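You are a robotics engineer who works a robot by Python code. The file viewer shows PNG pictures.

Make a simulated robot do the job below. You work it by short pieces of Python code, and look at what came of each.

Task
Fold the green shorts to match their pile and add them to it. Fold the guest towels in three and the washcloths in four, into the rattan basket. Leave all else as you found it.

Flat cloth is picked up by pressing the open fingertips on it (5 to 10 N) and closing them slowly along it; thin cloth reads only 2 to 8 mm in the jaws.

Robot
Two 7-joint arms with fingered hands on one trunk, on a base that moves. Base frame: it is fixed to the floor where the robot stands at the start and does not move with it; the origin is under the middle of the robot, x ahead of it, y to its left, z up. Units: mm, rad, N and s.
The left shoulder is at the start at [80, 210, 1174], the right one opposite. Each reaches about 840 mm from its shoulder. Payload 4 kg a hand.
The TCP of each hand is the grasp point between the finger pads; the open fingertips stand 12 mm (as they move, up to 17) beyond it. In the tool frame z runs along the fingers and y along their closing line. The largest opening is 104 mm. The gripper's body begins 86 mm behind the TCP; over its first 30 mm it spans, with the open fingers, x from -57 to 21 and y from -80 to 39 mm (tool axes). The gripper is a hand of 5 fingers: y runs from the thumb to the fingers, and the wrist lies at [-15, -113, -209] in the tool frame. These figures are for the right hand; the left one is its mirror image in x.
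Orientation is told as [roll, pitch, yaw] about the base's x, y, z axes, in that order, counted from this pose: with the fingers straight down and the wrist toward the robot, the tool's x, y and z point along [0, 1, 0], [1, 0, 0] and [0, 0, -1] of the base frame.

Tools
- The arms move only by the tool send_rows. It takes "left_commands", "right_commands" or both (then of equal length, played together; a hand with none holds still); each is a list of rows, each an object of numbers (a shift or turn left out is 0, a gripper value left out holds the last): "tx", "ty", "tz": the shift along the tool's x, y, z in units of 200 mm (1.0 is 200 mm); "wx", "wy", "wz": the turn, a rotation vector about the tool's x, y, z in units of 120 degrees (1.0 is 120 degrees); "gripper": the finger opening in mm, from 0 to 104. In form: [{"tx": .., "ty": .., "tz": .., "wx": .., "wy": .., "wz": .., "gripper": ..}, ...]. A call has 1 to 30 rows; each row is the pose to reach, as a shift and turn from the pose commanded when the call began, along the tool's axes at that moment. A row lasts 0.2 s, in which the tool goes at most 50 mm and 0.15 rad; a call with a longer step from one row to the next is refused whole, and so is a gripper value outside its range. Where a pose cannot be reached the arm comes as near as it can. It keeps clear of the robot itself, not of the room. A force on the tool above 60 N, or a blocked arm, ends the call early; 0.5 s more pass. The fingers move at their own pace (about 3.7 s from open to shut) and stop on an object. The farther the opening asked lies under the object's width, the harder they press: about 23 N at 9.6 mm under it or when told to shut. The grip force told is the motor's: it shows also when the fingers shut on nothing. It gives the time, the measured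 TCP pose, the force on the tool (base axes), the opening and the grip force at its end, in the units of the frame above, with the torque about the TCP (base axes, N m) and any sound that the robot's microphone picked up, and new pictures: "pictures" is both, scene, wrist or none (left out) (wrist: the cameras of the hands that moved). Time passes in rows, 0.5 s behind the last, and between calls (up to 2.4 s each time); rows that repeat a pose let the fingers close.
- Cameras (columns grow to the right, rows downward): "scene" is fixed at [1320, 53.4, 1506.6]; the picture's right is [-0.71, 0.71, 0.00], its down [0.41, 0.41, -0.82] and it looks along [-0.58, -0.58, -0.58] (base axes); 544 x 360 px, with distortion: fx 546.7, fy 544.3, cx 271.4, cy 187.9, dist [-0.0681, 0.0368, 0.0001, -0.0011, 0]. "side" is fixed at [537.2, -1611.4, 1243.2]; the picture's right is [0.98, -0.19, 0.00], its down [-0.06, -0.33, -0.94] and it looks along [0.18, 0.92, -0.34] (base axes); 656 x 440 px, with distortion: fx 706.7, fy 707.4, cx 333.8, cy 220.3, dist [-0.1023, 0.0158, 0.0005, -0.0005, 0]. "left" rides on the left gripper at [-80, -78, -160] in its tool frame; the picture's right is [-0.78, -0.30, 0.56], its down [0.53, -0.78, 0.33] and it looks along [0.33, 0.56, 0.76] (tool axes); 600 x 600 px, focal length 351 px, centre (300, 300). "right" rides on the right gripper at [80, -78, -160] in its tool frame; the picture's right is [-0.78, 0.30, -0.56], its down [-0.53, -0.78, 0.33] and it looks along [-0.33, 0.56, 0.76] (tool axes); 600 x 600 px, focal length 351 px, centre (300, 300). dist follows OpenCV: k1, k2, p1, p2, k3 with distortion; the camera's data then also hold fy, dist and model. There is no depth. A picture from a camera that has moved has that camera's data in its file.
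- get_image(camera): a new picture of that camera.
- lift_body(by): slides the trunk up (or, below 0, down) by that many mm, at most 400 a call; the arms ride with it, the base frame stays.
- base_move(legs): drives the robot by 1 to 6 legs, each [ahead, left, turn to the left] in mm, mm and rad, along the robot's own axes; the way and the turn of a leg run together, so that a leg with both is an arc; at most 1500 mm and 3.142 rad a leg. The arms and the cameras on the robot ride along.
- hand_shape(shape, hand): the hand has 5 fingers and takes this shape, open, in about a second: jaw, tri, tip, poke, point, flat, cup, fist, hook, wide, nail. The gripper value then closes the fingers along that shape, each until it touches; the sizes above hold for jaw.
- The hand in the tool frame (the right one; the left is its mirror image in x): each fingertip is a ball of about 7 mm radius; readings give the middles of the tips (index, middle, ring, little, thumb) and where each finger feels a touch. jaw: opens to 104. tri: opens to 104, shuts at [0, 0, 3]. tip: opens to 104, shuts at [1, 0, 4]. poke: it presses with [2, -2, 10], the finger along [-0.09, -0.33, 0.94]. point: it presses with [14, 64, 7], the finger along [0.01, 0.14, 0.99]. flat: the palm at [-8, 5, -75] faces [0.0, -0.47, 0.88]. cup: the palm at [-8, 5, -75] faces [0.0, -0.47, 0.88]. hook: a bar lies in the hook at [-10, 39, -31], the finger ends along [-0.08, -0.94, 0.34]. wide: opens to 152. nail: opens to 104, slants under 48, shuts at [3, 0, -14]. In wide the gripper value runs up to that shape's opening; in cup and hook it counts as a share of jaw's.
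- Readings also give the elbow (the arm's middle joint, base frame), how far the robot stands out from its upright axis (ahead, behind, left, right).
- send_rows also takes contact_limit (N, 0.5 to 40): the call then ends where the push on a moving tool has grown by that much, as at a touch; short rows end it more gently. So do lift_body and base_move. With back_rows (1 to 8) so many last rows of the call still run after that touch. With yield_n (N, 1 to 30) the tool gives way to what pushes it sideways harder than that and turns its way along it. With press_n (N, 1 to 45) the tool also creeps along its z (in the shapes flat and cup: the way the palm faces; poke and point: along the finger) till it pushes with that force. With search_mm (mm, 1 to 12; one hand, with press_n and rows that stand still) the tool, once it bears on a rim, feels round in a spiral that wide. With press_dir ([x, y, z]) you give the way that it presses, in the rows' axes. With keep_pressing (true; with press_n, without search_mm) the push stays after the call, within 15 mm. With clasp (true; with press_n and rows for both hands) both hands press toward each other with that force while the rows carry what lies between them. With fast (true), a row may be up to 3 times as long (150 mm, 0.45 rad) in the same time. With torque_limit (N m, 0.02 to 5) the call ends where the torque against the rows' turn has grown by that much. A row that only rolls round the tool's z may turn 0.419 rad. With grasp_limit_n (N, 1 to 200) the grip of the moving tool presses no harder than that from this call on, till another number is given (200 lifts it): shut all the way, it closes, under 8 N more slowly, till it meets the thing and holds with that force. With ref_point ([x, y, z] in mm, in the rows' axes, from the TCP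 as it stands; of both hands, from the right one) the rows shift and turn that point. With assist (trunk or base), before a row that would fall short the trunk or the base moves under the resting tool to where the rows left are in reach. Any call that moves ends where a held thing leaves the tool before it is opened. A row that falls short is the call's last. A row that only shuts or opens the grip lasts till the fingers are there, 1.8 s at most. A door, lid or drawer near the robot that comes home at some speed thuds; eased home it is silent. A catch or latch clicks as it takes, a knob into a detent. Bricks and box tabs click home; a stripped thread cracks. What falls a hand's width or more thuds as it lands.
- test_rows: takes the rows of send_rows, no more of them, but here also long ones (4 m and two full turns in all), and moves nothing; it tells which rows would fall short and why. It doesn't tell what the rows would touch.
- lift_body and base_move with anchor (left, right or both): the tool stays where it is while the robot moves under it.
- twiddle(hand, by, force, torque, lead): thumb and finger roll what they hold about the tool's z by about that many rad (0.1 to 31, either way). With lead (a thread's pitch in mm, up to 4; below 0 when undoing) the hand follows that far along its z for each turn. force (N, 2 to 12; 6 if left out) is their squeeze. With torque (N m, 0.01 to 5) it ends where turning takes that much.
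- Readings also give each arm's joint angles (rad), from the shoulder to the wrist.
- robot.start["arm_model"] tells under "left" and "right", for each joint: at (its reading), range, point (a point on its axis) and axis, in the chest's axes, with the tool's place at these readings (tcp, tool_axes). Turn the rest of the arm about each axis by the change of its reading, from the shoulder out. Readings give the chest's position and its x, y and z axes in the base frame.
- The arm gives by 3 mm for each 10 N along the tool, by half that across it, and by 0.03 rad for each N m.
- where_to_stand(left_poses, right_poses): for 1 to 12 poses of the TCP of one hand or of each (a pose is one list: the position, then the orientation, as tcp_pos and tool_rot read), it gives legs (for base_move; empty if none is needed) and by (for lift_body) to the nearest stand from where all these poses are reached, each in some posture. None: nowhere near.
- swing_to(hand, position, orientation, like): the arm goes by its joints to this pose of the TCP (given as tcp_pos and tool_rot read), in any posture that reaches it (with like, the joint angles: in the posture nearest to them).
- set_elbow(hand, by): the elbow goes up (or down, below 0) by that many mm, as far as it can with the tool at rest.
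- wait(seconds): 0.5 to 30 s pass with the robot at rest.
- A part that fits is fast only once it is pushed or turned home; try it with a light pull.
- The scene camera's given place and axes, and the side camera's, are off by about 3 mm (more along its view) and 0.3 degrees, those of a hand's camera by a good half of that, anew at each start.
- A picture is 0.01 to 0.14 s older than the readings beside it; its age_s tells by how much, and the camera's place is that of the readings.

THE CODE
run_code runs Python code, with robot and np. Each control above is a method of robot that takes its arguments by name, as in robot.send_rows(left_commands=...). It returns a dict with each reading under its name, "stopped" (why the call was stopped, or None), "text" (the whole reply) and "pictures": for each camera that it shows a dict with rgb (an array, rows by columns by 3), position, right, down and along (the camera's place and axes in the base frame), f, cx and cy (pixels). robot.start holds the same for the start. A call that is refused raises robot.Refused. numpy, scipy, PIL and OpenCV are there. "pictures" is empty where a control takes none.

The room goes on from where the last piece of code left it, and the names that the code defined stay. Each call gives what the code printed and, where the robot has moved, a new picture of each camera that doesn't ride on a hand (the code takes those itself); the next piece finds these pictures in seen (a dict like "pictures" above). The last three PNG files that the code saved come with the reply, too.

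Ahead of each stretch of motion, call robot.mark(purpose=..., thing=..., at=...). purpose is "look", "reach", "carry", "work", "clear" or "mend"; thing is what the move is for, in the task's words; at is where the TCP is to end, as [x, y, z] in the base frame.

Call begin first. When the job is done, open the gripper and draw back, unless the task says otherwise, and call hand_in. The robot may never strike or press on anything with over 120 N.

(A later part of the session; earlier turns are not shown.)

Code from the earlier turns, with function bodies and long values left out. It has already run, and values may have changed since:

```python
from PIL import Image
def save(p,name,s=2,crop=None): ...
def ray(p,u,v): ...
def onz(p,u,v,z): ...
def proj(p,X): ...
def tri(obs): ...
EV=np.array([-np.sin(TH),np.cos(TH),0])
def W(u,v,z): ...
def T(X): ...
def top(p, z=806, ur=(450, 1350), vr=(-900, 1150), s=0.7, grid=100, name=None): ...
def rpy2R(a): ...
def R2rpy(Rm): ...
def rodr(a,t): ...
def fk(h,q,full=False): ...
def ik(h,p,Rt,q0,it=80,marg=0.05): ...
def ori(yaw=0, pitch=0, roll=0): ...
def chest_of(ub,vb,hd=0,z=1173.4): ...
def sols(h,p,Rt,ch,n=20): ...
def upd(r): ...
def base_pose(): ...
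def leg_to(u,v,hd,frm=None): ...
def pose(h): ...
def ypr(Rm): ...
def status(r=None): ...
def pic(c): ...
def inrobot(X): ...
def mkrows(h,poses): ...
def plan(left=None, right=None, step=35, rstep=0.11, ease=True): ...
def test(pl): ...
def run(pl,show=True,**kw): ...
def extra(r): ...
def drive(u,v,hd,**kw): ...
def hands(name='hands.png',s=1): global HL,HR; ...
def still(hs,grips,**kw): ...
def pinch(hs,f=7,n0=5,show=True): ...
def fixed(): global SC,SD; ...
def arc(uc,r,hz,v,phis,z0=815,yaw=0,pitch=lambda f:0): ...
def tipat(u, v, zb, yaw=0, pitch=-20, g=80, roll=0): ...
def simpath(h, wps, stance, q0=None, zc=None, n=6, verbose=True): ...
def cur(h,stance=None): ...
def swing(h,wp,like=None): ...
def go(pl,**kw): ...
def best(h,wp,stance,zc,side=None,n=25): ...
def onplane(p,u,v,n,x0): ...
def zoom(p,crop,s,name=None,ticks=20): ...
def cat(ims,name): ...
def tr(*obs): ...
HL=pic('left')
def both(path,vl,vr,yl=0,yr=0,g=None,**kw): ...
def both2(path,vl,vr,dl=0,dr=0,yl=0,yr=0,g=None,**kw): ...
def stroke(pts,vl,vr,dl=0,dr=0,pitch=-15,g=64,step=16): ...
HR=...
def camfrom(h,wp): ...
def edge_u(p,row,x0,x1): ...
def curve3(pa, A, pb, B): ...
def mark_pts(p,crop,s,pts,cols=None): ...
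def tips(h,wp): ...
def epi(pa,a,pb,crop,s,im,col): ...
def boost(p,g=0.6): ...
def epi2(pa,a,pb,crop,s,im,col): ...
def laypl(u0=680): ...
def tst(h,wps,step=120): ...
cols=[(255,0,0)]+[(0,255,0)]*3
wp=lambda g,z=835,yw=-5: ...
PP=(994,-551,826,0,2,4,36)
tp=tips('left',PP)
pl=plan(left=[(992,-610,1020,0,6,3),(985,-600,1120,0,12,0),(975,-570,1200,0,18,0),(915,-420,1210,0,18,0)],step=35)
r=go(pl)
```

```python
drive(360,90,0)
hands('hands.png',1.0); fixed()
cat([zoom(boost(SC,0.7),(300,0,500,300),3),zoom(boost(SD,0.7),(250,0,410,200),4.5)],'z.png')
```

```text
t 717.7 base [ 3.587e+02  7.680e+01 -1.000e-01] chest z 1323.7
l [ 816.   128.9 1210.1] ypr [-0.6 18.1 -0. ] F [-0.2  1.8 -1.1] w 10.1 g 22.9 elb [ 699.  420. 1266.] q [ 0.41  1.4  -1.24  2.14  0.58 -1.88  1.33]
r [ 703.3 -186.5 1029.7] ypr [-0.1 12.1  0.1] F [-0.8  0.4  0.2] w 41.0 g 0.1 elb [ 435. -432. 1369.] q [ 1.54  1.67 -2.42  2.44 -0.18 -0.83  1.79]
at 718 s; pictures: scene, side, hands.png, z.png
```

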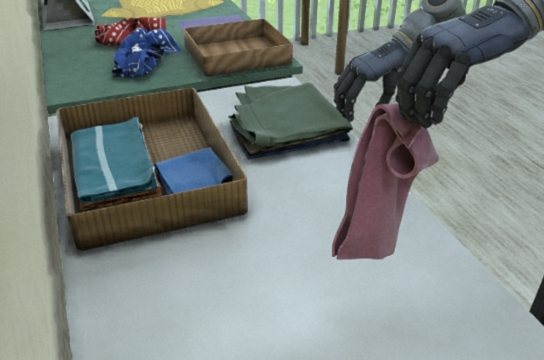

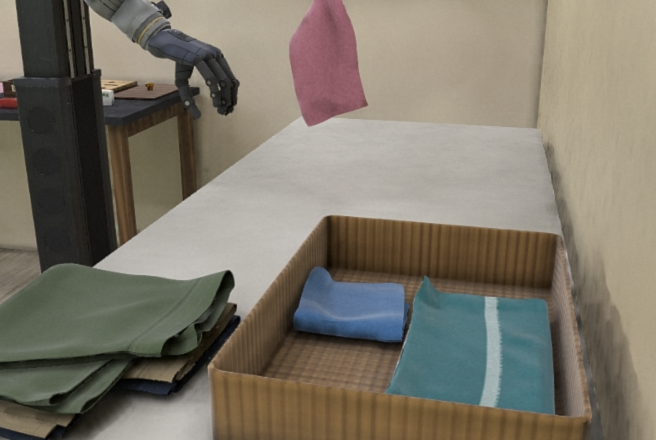

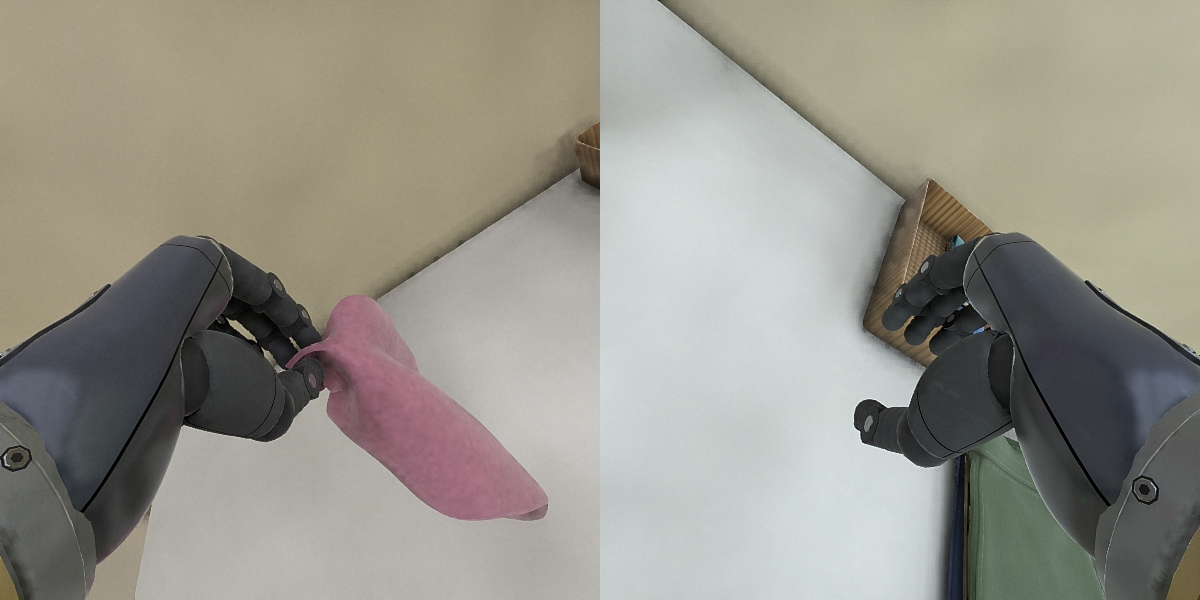

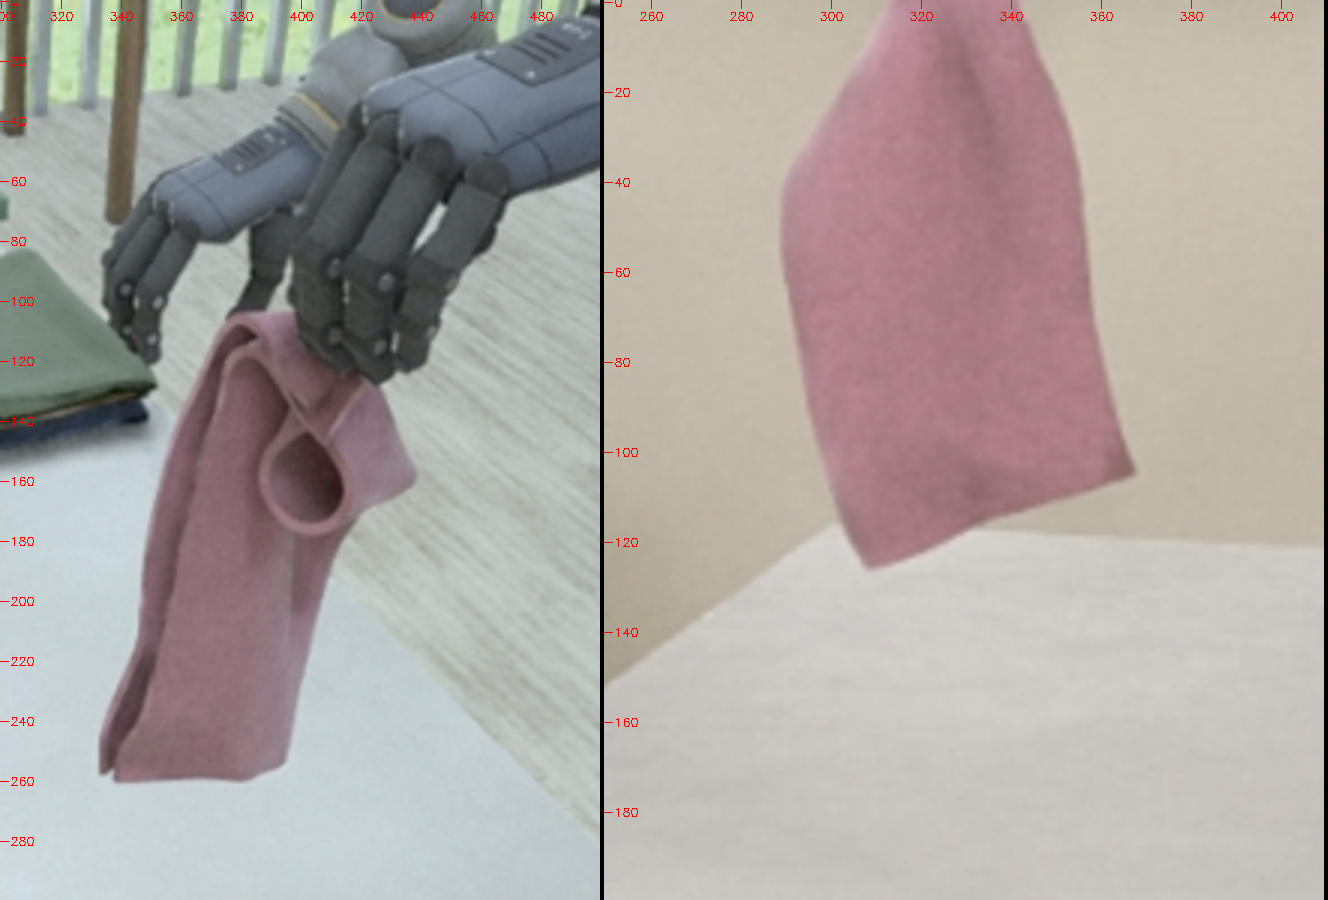

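```python
lay=[(900,125,1175,-45,8,22),(985,110,1120,-85,0,48),(1005,100,1085,-90,0,52),(965,100,1042,-90,0,55),(885,100,968,-90,0,58),(805,100,898,-90,0,62),(755,100,864,-90,0,64)]
pl=plan(left=lay,step=30); test(pl);
```

```text
30 rows: every row is in reach
left fingertips at the last pose, as now bent (base frame): [[722.0, -240.0, 858.0], [730.0, -242.0, 873.0], [734.0, -239.0, 888.0], [730.0, -239.0, 908.0], [728.0, -224.0, 864.0]]
at 721 s; pictures: scene, side
```

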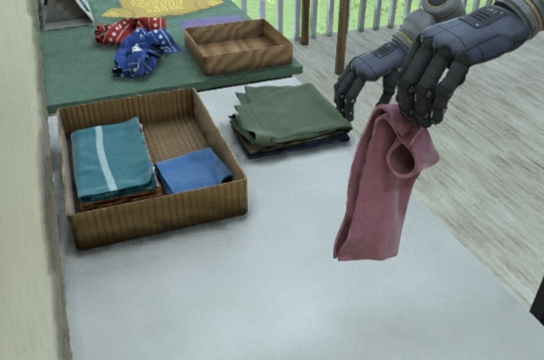

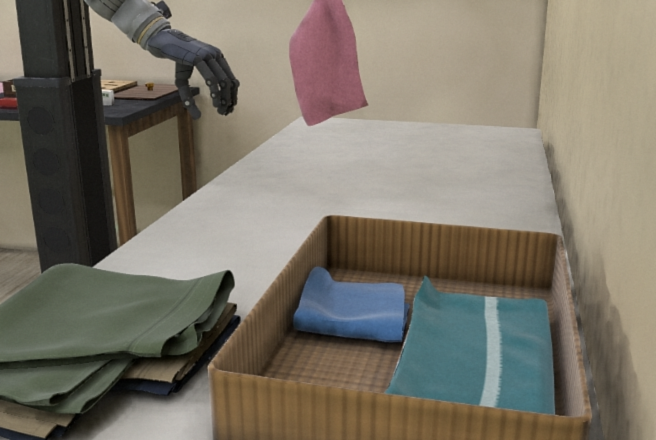

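```python
robot.mark(purpose='mend',thing='pink washcloth',at=W(755,100,864).tolist())
r=go(plan(left=[(900,125,1175,-45,8,22),(990,105,1125,-88,0,52)],step=32))
hands('hands.png',1.0); fixed()
cat([zoom(boost(SC,0.7),(180,60,400,360),2.8),zoom(boost(SD,0.7),(320,0,480,220),3.8)],'z.png')
```

```text
t 725.4 base [ 3.587e+02  7.680e+01 -1.000e-01] chest z 1324.6
l [ 989.6  104.  1124.9] ypr [-88.   -0.   51.8] F [ 2.5  3.2 -0.9] w 6.6 g 23.0 elb [ 670.  468. 1273.] q [ 0.6   1.4  -1.6   1.55  1.   -0.53 -0.67]
r [ 703.5 -187.  1029.5] ypr [-0.1 12.1  0.1] F [-0.6  0.4  0.2] w 41.0 g 0.1 elb [ 435. -432. 1369.] q [ 1.54  1.67 -2.42  2.43 -0.19 -0.83  1.79]
  | left joints allow a turn about the tool's z of: [3.316, -4.363]
at 726 s; pictures: scene, side, hands.png, z.png
```

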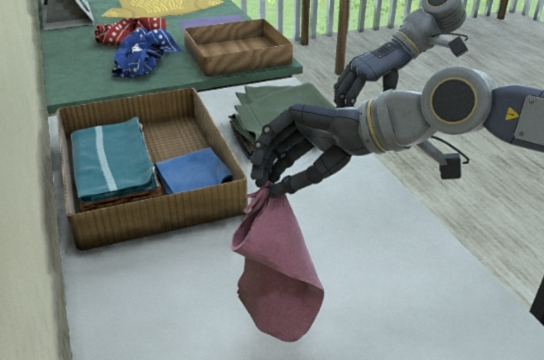

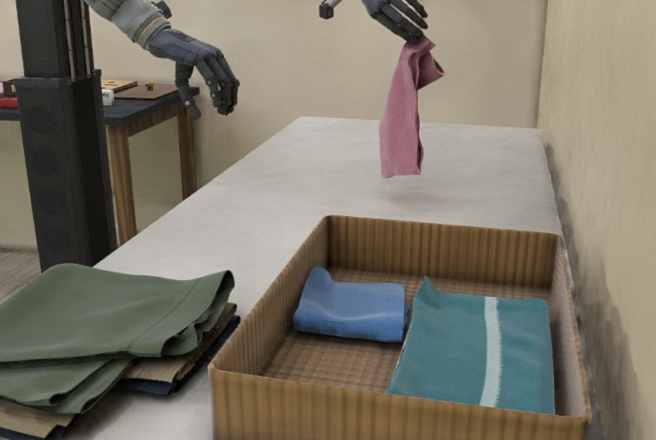

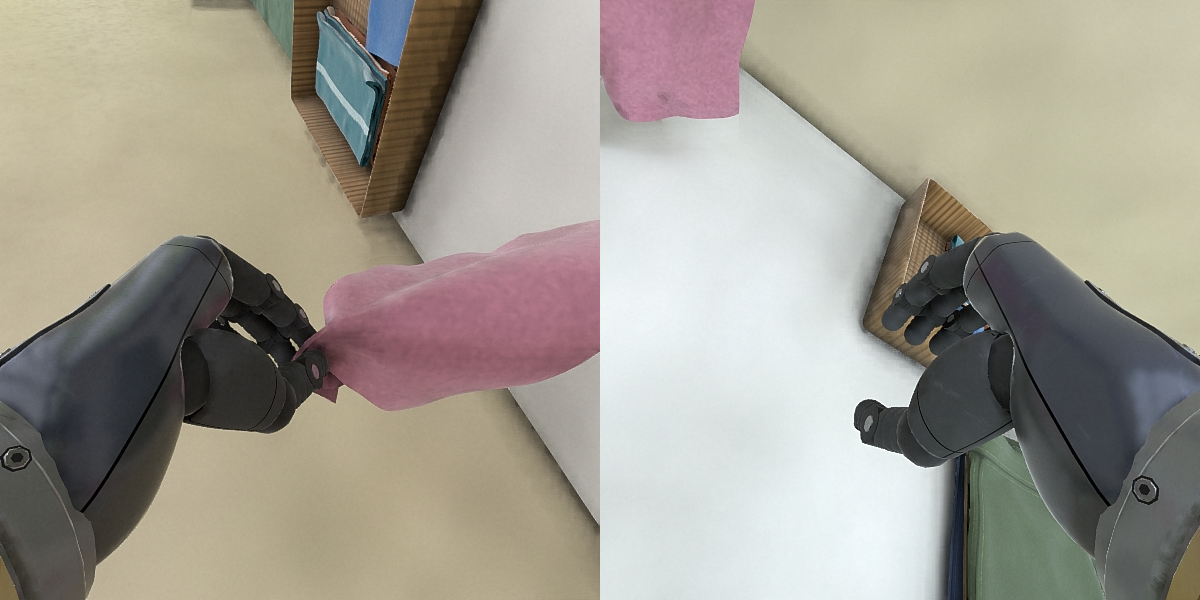

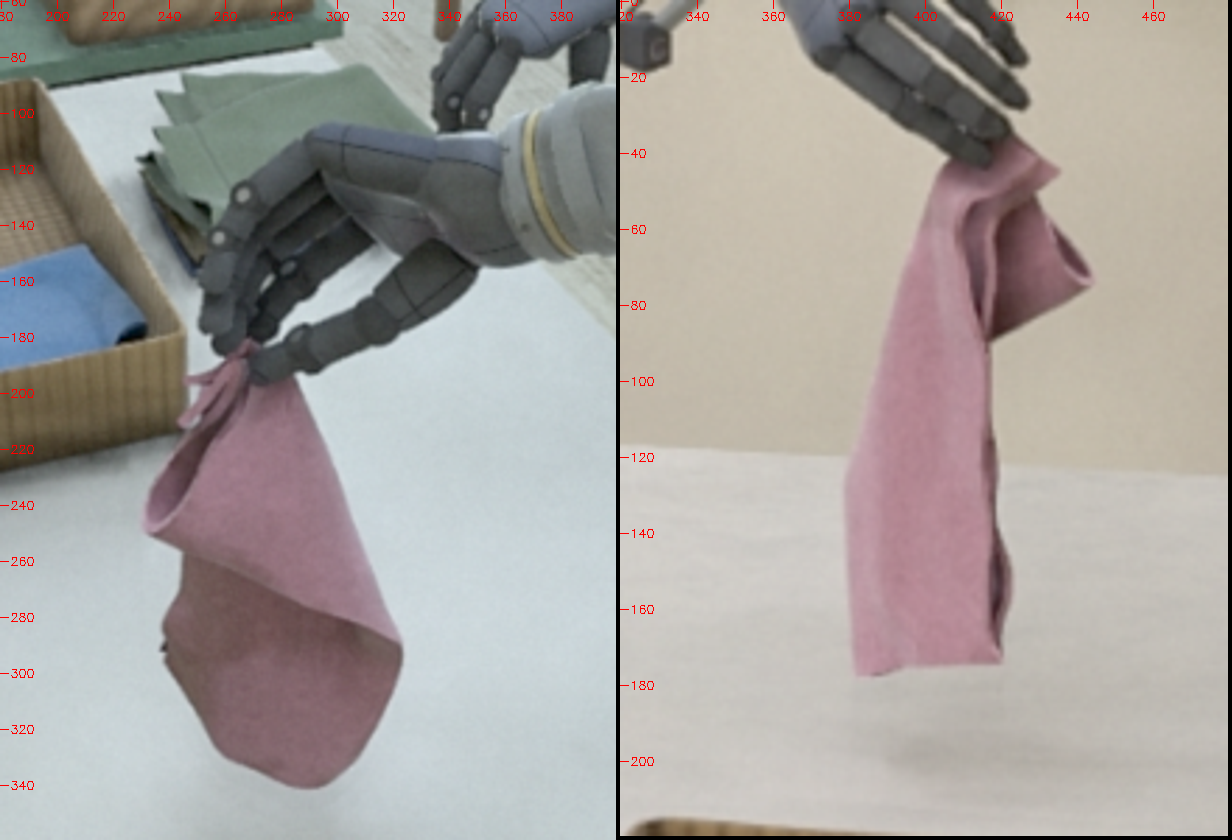

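```python
lay=[(1005,100,1088,-90,0,53),(965,100,1045,-90,0,55),(885,100,970,-88,0,58),(805,104,900,-78,0,62),(755,108,864,-65,0,64)]
r=go(plan(left=lay,step=24))
hands('hands.png',1.0); fixed()
cat([zoom(boost(SC,0.7),(240,200,480,360),3.5),zoom(boost(SD,0.7),(230,110,440,240),4)],'z.png')
```

```text
t 734.7 base [ 3.587e+02  7.680e+01 -1.000e-01] chest z 1323.9
l [756.3 108.5 863.2] ypr [-65.1  -0.   64.4] F [-0.2  3.7  1.1] w 5.9 g 23.2 elb [ 278.  230. 1075.] q [ 0.41 -0.54 -0.69  1.55  0.56  0.12 -2.18]
r [ 703.3 -187.4 1029.4] ypr [-0.1 12.2  0.2] F [0.  0.4 0.4] w 41.0 g 0.1 elb [ 438. -432. 1369.] q [ 1.53  1.67 -2.42  2.43 -0.18 -0.84  1.79]
  | left joints allow a turn about the tool's z of: [0.0, -1.047]
at 735 s; pictures: scene, side, hands.png, z.png
```

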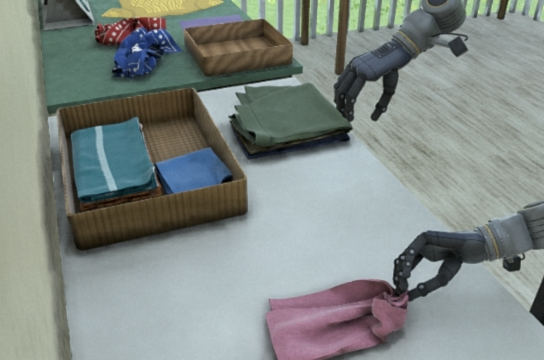

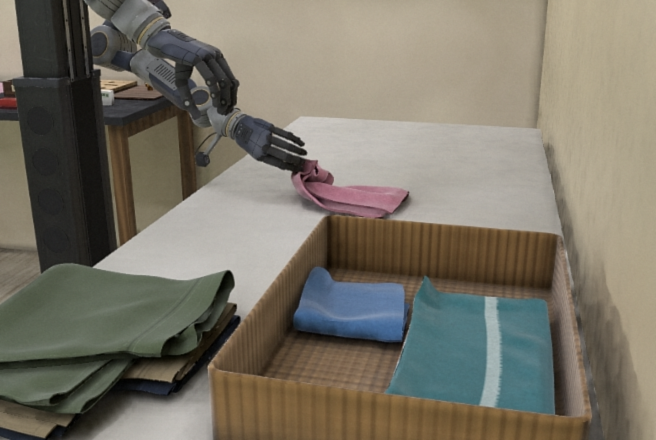

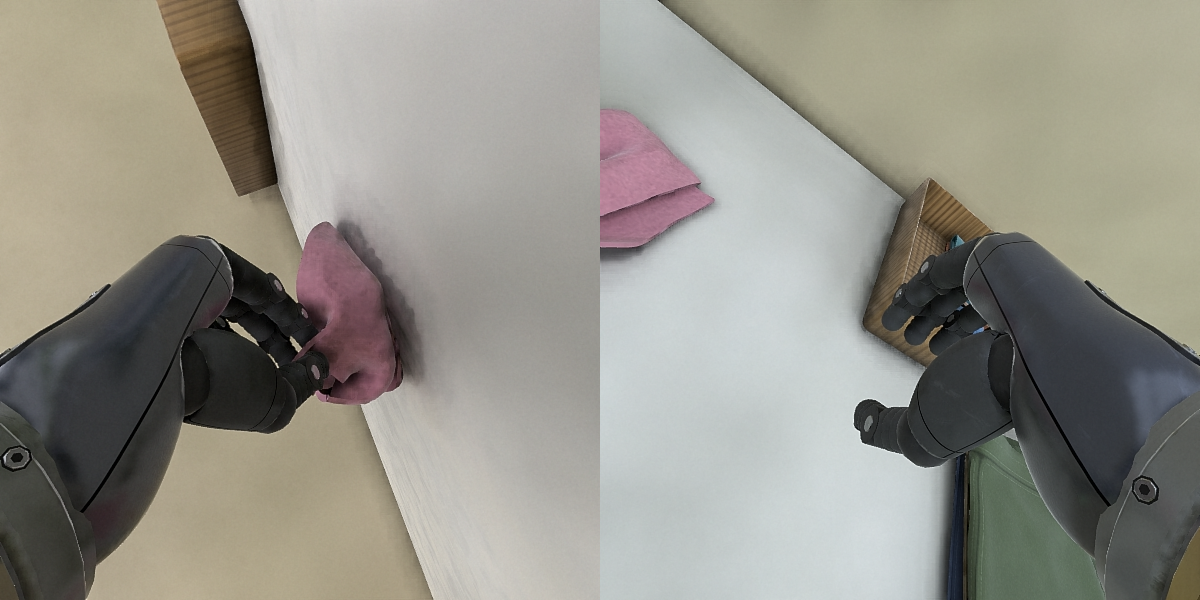

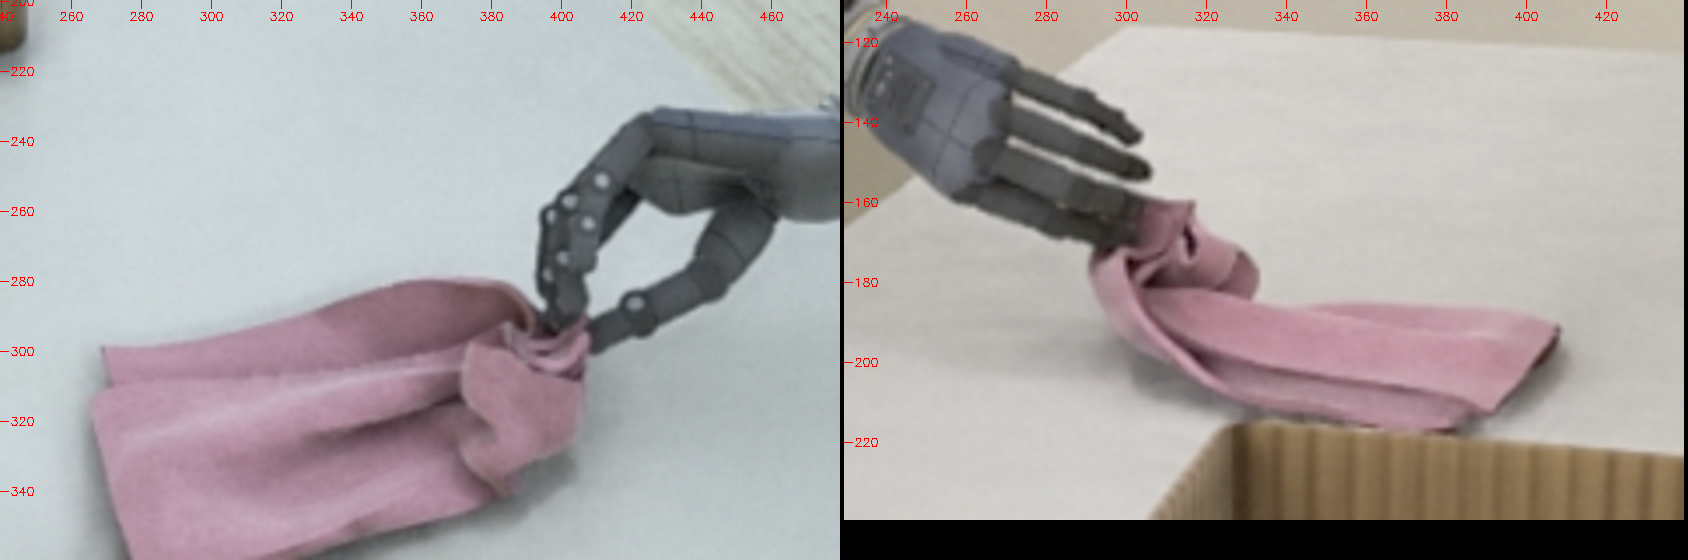

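```python
r=still(['left'],[14,24,36])
robot.mark(purpose='clear',thing='pink washcloth',at=W(760,190,960).tolist())
r=go(plan(left=[(722,112,890,-65,0,58,40),(725,160,950,-40,2,25,40),(780,200,965,-10,4,0,40)],step=28))
hands('hands.png',1.0); fixed()
cat([zoom(boost(SC,0.7),(240,200,480,360),3.5),zoom(boost(SD,0.7),(230,110,440,240),4)],'z.png')
Image.fromarray(top(HL,810,(620,1060),(-100,300),1.8,50)).save('top.png')
```

```text
NOT RUN 16 rows: left hand would fall short: row 10, 11, 12, 13, 14, 15, 16 (row 10: joint 5, 7 at its end (1 is at the shoulder); short by 10.0 mm and 0.105 rad; another posture of the arm reaches the last pose; with assist the robot looks for a place from which the rows are in reach)
at 736 s; pictures: scene, side, hands.png, z.png, top.png
```

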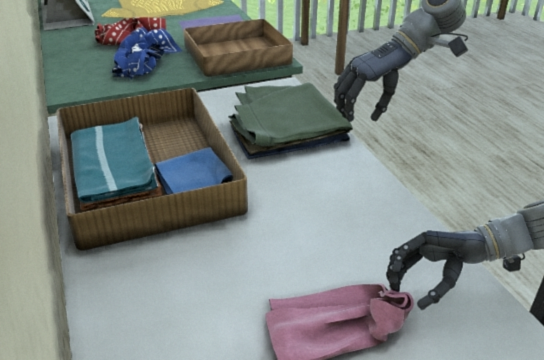

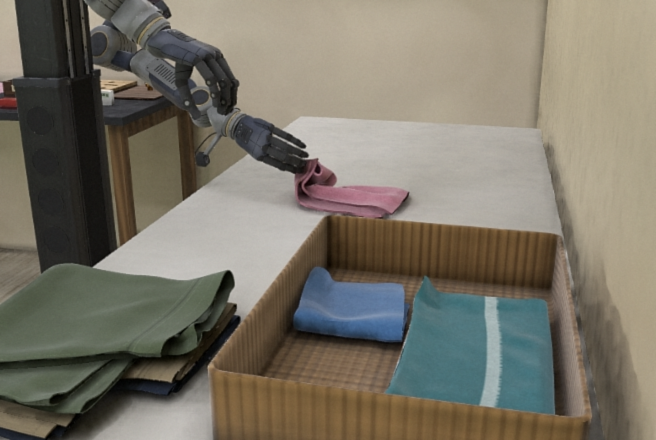

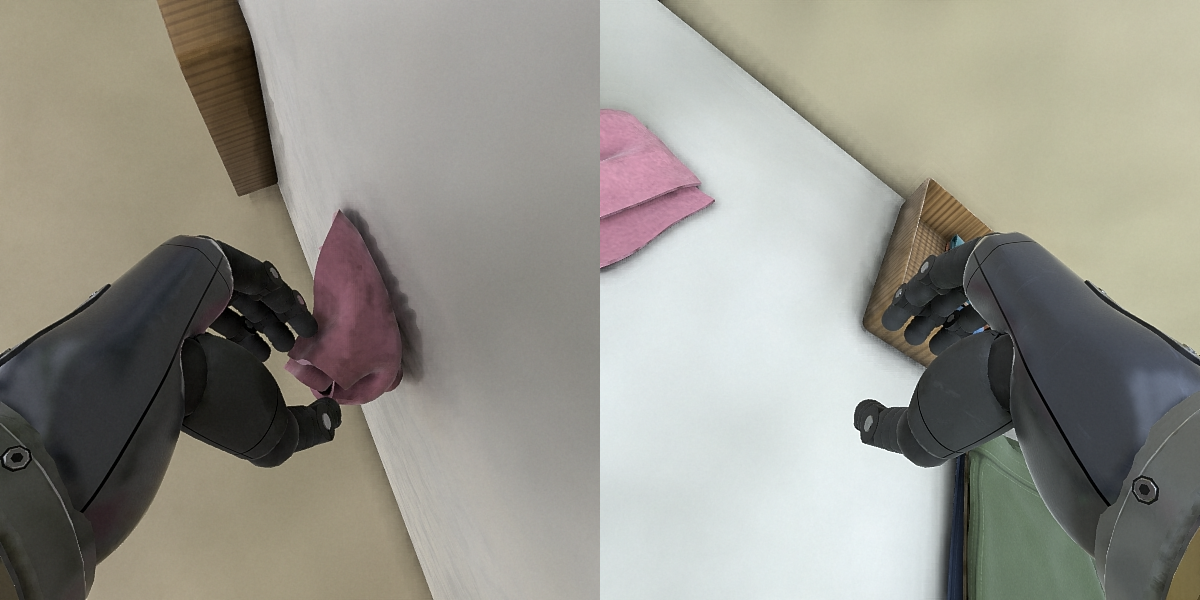

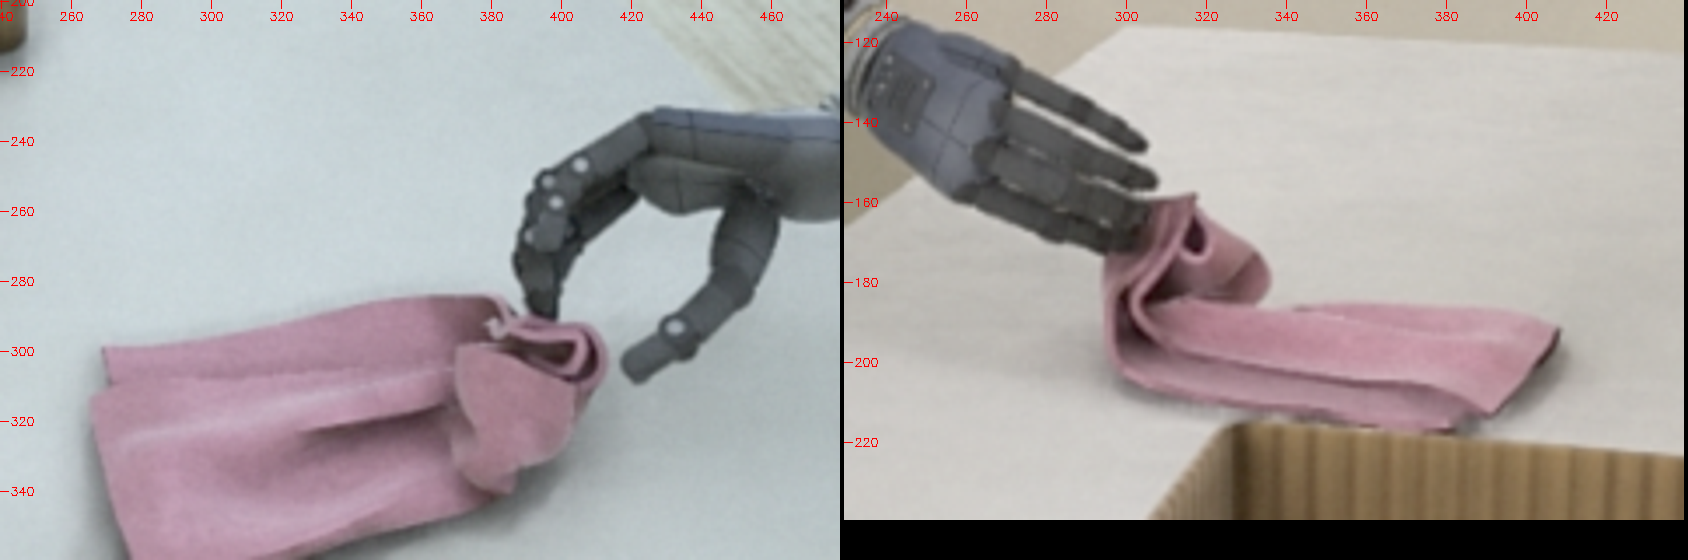

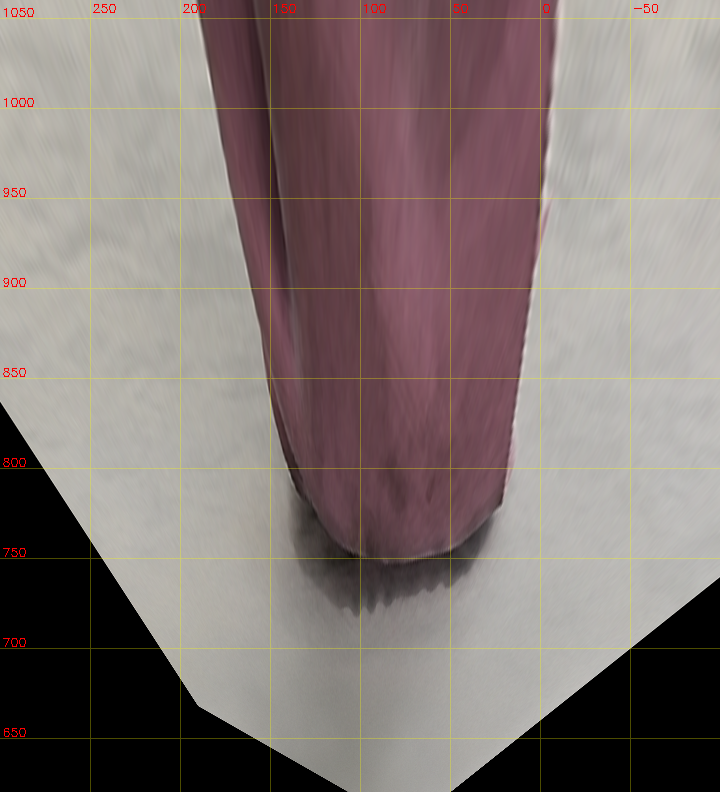

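```python
def t1(pl):
    n=len(next(iter(pl.values()))); idx=list(range(n)) if n<=30 else list(np.round(np.linspace(0,n-1,30)).astype(int))
    t=robot.test_rows(**{h+'_commands':mkrows(h,[ps[i] for i in idx]) for h,ps in pl.items()}); print(n,t['text'].split('\n')[0][:260])
A0=(728,108,885,-66,0,62,40)
t1(plan(left=[A0,(740,120,960,-75,0,55),(830,140,1010,-85,0,35),(900,130,980,-85,0,10),(930,110,930,-85,2,0)],step=28))
t1(plan(left=[A0,(740,120,960,-70,0,45),(820,150,990,-70,0,20),(900,130,960,-80,0,0),(930,110,930,-85,2,0)],step=28))
t1(plan(left=[A0,(740,120,960,-55,10,50),(820,150,990,-35,15,25),(880,170,970,-20,8,0),(900,170,950,-20,2,0)],step=28))
t1(plan(left=[A0,(745,120,960,-85,-10,55),(830,150,1010,-90,-10,25),(900,140,980,-85,0,0),(930,110,930,-85,2,0)],step=28))
print('lower corner',tr((SC,269,299),(HR,115,201)),'upper corner',tr((SC,266,313),(HR,100,183),(SD,392,212)))
cat([top(SC,808,(700,1050),(-80,220),2.2,50),top(HR,808,(700,1050),(-80,220),2.2,50)],'top.png')
```

```text
16 every row is in reach
15 every row is in reach
17 left hand would fall short: row 11, 12, 13, 14, 15, 16, 17 (row 11: joint 1, 5, 7 at its end (1 is at the shoulder); short by 13.0 mm and 0.087 rad; another posture of the arm reaches the last pose; with assist the robot looks for a place from which the rows a
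18 every row is in reach
lower corner ([953.0, -8.0, 811.0], [2.6, 2.6]) upper corner ([968.0, 19.0, 809.0], [3.2, 3.3, 0.4])
at 736 s; pictures: scene, side, top.png
```

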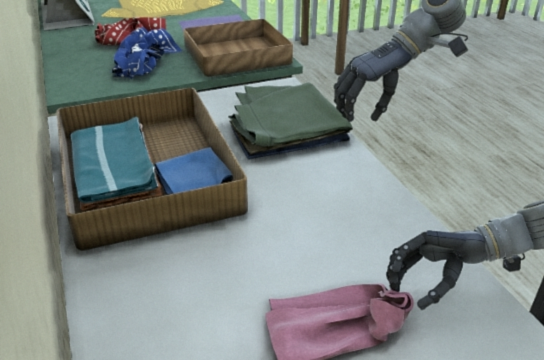

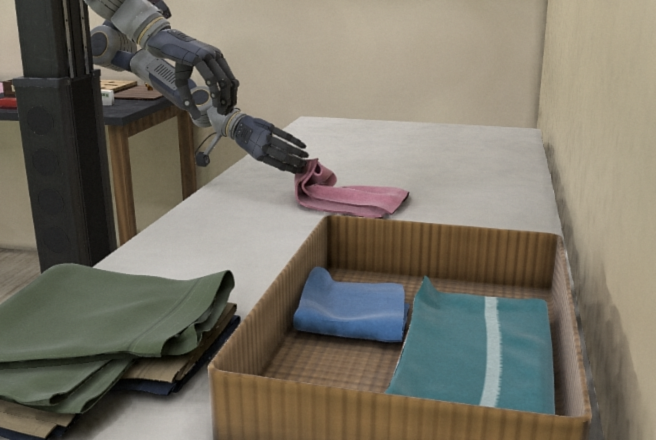

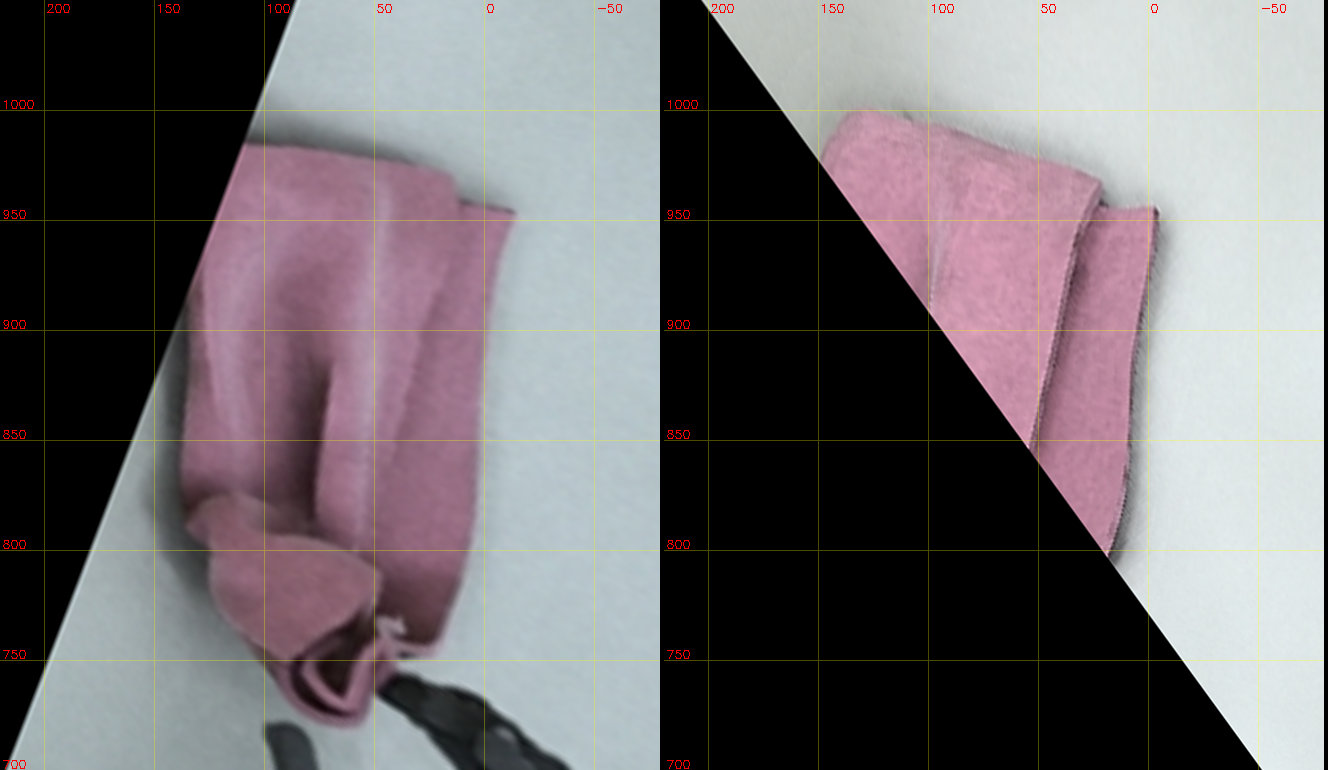

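```python
robot.mark(purpose='mend',thing='pink washcloth',at=W(925,58,822).tolist())
r=go(plan(left=[A0,(740,120,960,-75,0,55),(830,130,1005,-85,0,35),(895,95,965,-90,0,10),(925,65,905,-95,2,0)],step=30))
hands('hands.png',1.0); fixed()
cat([zoom(boost(SC,0.7),(240,200,480,360),3.5),zoom(boost(SD,0.7),(270,130,440,240),5)],'z.png')
Image.fromarray(top(HL,812,(680,1040),(-80,220),2.3,50)).save('top.png')
```

```text
t 740.9 base [ 3.587e+02  7.680e+01 -1.000e-01] chest z 1324.0
l [925.6  64.9 905.1] ypr [-94.9   2.2  -0.2] F [-1.1  1.6  0.9] w 39.0 g 0.0 elb [ 671.  298. 1135.] q [-0.    0.94 -0.66  0.58  1.21 -1.3  -1.45]
r [ 703.6 -187.5 1029.3] ypr [-0.1 12.1  0.2] F [-1.3  0.4 -0.4] w 41.0 g 0.1 elb [ 435. -432. 1369.] q [ 1.54  1.67 -2.42  2.44 -0.19 -0.83  1.79]
  | left joints allow a turn about the tool's z of: [0.349, -3.142]
at 741 s; pictures: scene, side, hands.png, z.png, top.png
```

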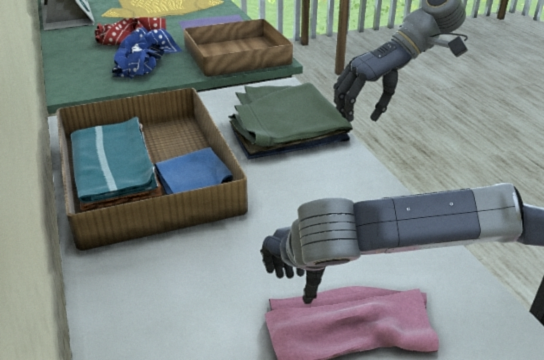

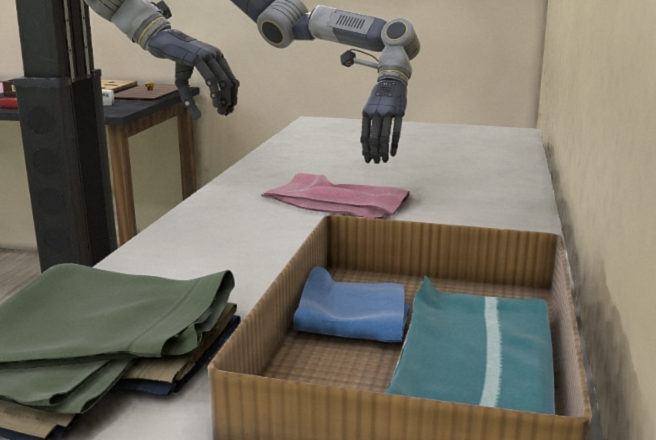

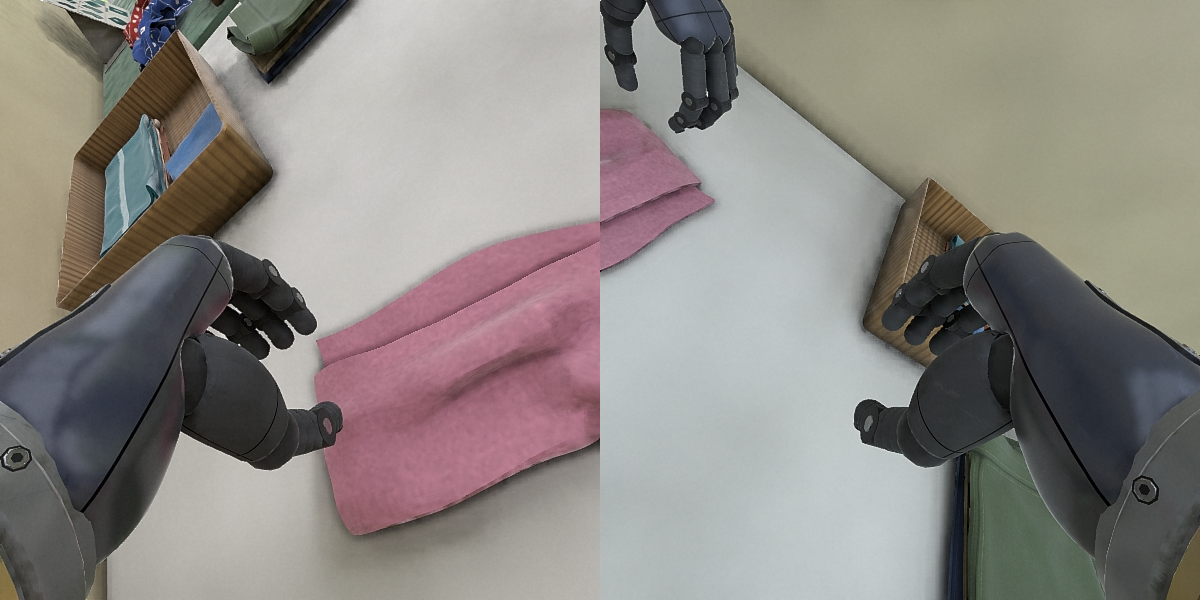

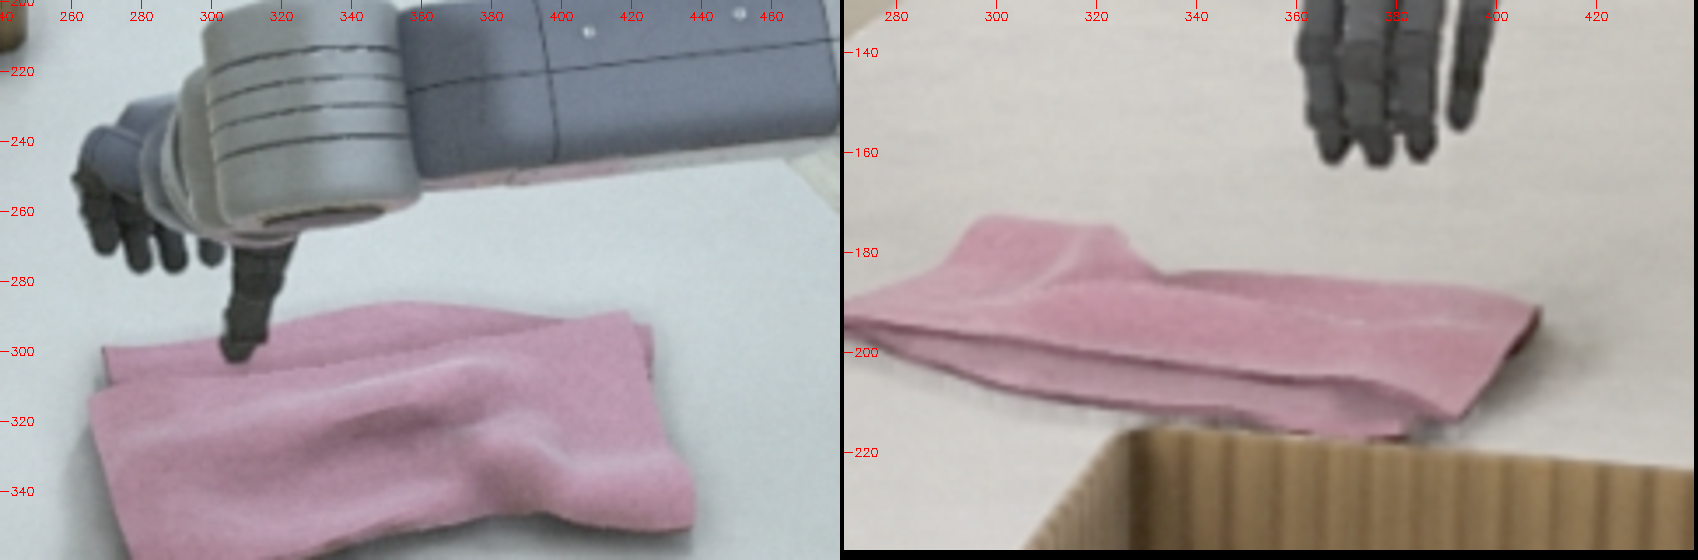

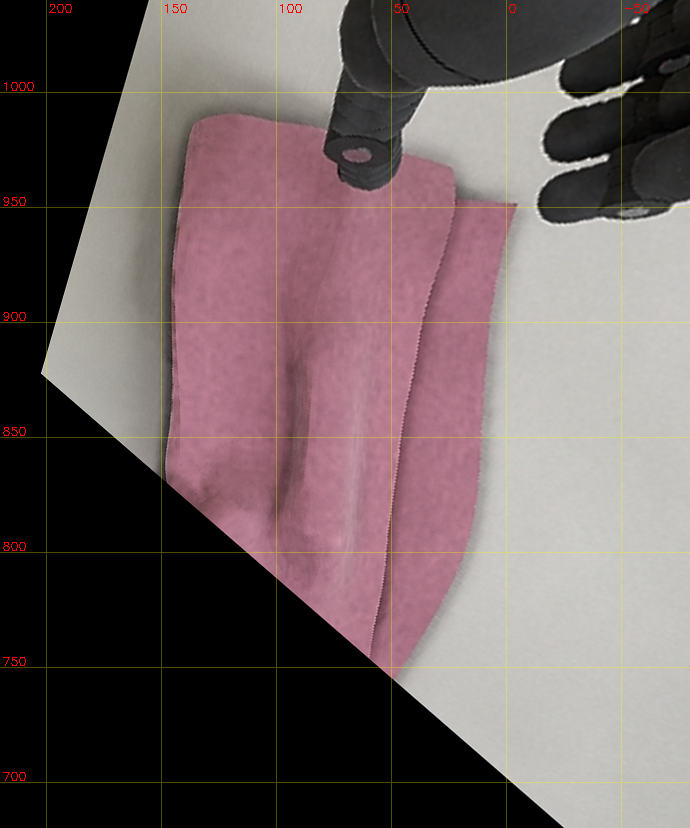

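```python
for px in [(305,189),(325,187),(350,191),(378,194),(395,194)]:
    print(px,[T(onplane(SD,*px,EV,W(0,v,0))).round().tolist() for v in (65,80)])
print('upper near corner',tr((SC,417,289),(SD,262,195)),'lower near',T(onz(SC,426,293,806)).round(),'tube near',tr((SC,438,342),(SD,298,173)))
cat([top(SC,812,(660,1040),(-60,220),2.2,50),top(HL,822,(660,1040),(-60,220),2.2,50)],'top.png')
L0=(925,68,821,-95,0,0,46); R0=(785,72,823,87,0,0,46)
pl=plan(left=[(925,66,890,-95,0,0,46),(925,68,870,-95,0,0,46),(925,68,850,-95,0,0,46),L0],right=[(740,-100,990,35,10,0,46),(775,20,930,75,4,0,46),(785,72,860,87,0,0,46),R0],step=30); t1(pl)
```

```text
(305, 189) [[784.0, 65.0, 827.0], [780.0, 80.0, 822.0]]
(325, 187) [[826.0, 65.0, 834.0], [822.0, 80.0, 830.0]]
(350, 191) [[877.0, 65.0, 830.0], [873.0, 80.0, 825.0]]
(378, 194) [[933.0, 65.0, 828.0], [930.0, 80.0, 823.0]]
(395, 194) [[966.0, 65.0, 830.0], [964.0, 80.0, 826.0]]
upper near corner ([698.0, 55.0, 809.0], [2.9, 2.9]) lower near [690.  68. 806.] tube near ([739.0, 177.0, 824.0], [3.6, 3.6])
Traceback (most recent call last):
  File "code232", line 6, in <module>
    pl=plan(left=[(925,66,890,-95,0,0,46),(925,68,870,-95,0,0,46),(925,68,850,-95,0,0,46),L0],right=[(740,-100,990,35,10,0,46),(775,20,930,75,4,0,46),(785,72,860,87,0,0,46),R0],step=30); t1(pl)
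  File "code9", line 16, in plan
    p,Rm=pose(h); a=[np.r_[T(p),ypr(Rm)]]+[np.array(x[:6],float) for x in w]; a=np.array(a)
         ~~~~^^^
  File "code7", line 16, in pose
    def pose(h): return np.array(ST[h+'_tcp_pos'],float),rpy2R(ST[h+'_tool_rot'])
                                                         ~~~~~^^^^^^^^^^^^^^^^^^^
  File "code5", line 6, in rpy2R
    def rpy2R(a): return Rot.from_euler('xyz',a).as_matrix()@R0
                         ~~~~~~~~~~~~~~~~~~~~~~~~~~~~~~~~~~~^~~
ValueError: matmul: Input operand 1 has a mismatch in its core dimension 0, with gufunc signature (n?,k),(k,m?)->(n?,m?) (size 7 is different from 3)
at 741 s; pictures: top.png
```

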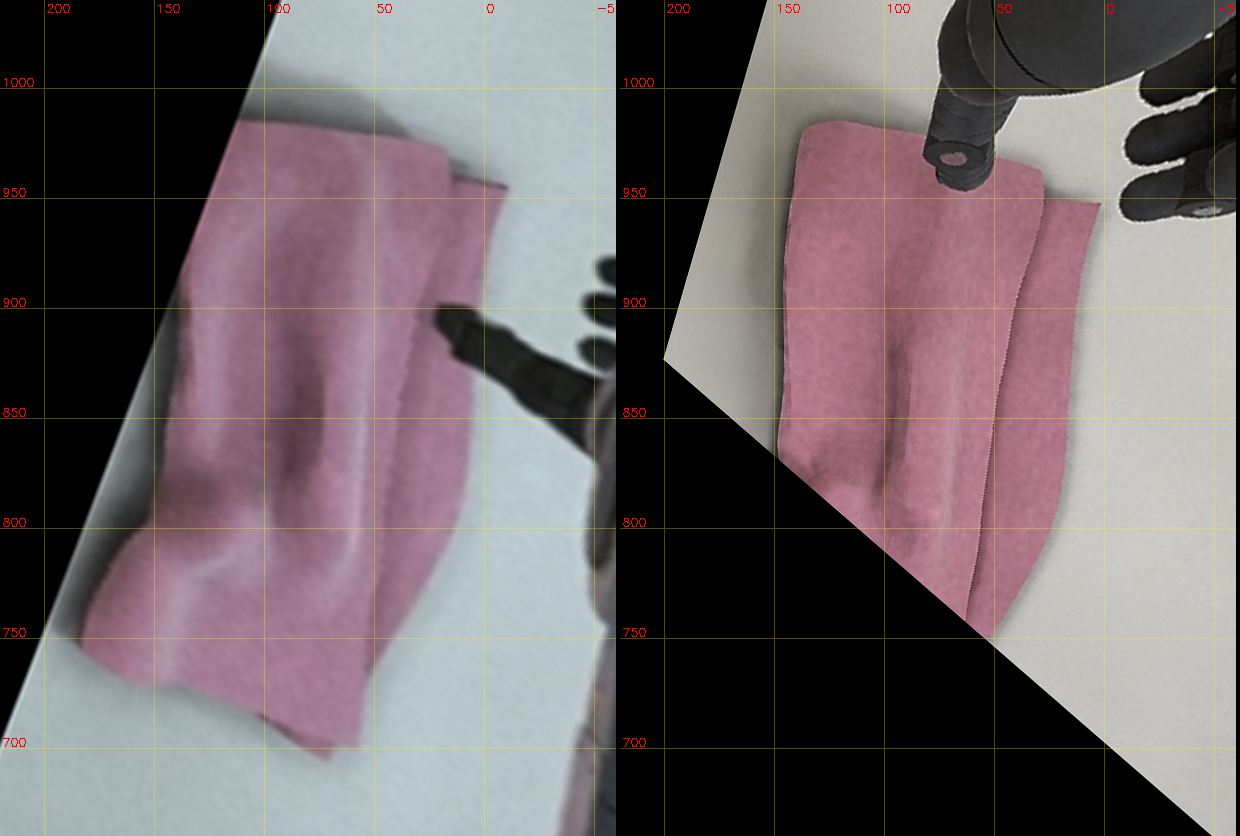

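```python
R0=np.array([[0,1,0],[1,0,0],[0,0,-1.]]).T
status()
GLp=(930,69,819.5,-97,1,0,42); GRp=(795,76,819.5,86,1,0,42)
pl=plan(left=[(928,67,895,-96,1,0,42),(930,69,878,-97,1,0,42),(930,69,850,-97,1,0,42),GLp],right=[(745,-100,990,35,10,0,42),(785,25,925,75,4,0,42),(795,76,858,86,1,0,42),GRp],step=30); t1(pl)
flip=[(0,850),(25,890),(70,922),(125,925),(185,885),(235,845)]
def flippl(fl): 
    return dict(left=[(930,69+dv,z,-93,0,0) for dv,z in fl],right=[(795,76+dv,z,88,0,0) for dv,z in fl])
d=flippl(flip)
pl2=plan(left=[(928,67,895,-96,1,0,42),(930,69,878,-97,1,0,42),(930,69,850,-97,1,0,42),GLp]+d['left'],right=[(745,-100,990,35,10,0,42),(785,25,925,75,4,0,42),(795,76,858,86,1,0,42),GRp]+d['right'],step=30); t1(pl2)
```

```text
t 740.9 base [ 3.587e+02  7.680e+01 -1.000e-01] chest z 1324.0
l [925.6  64.9 905.1] ypr [-94.9   2.2  -0.2] F [-1.1  1.6  0.9] w 39.0 g 0.0 elb [ 671.  298. 1135.] q [-0.    0.94 -0.66  0.58  1.21 -1.3  -1.45]
r [ 703.6 -187.5 1029.3] ypr [-0.1 12.1  0.2] F [-1.3  0.4 -0.4] w 41.0 g 0.1 elb [ 435. -432. 1369.] q [ 1.54  1.67 -2.42  2.44 -0.19 -0.83  1.79]
18 left hand would fall short: row 18 (row 18: joint 4 at its end (1 is at the shoulder); short by 11.0 mm and 0.0 rad; the last pose is in reach with the trunk moved by -150.0 mm; with assist the robot looks for a place from which the rows are in reach)
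29 left hand would fall short: row 17 (row 17: joint 4 at its end (1 is at the shoulder); short by 13.0 mm and 0.0 rad; another posture of the arm reaches the last pose; with assist the robot looks for a place from which the rows are in reach)
at 741 s; pictures: scene, side
```

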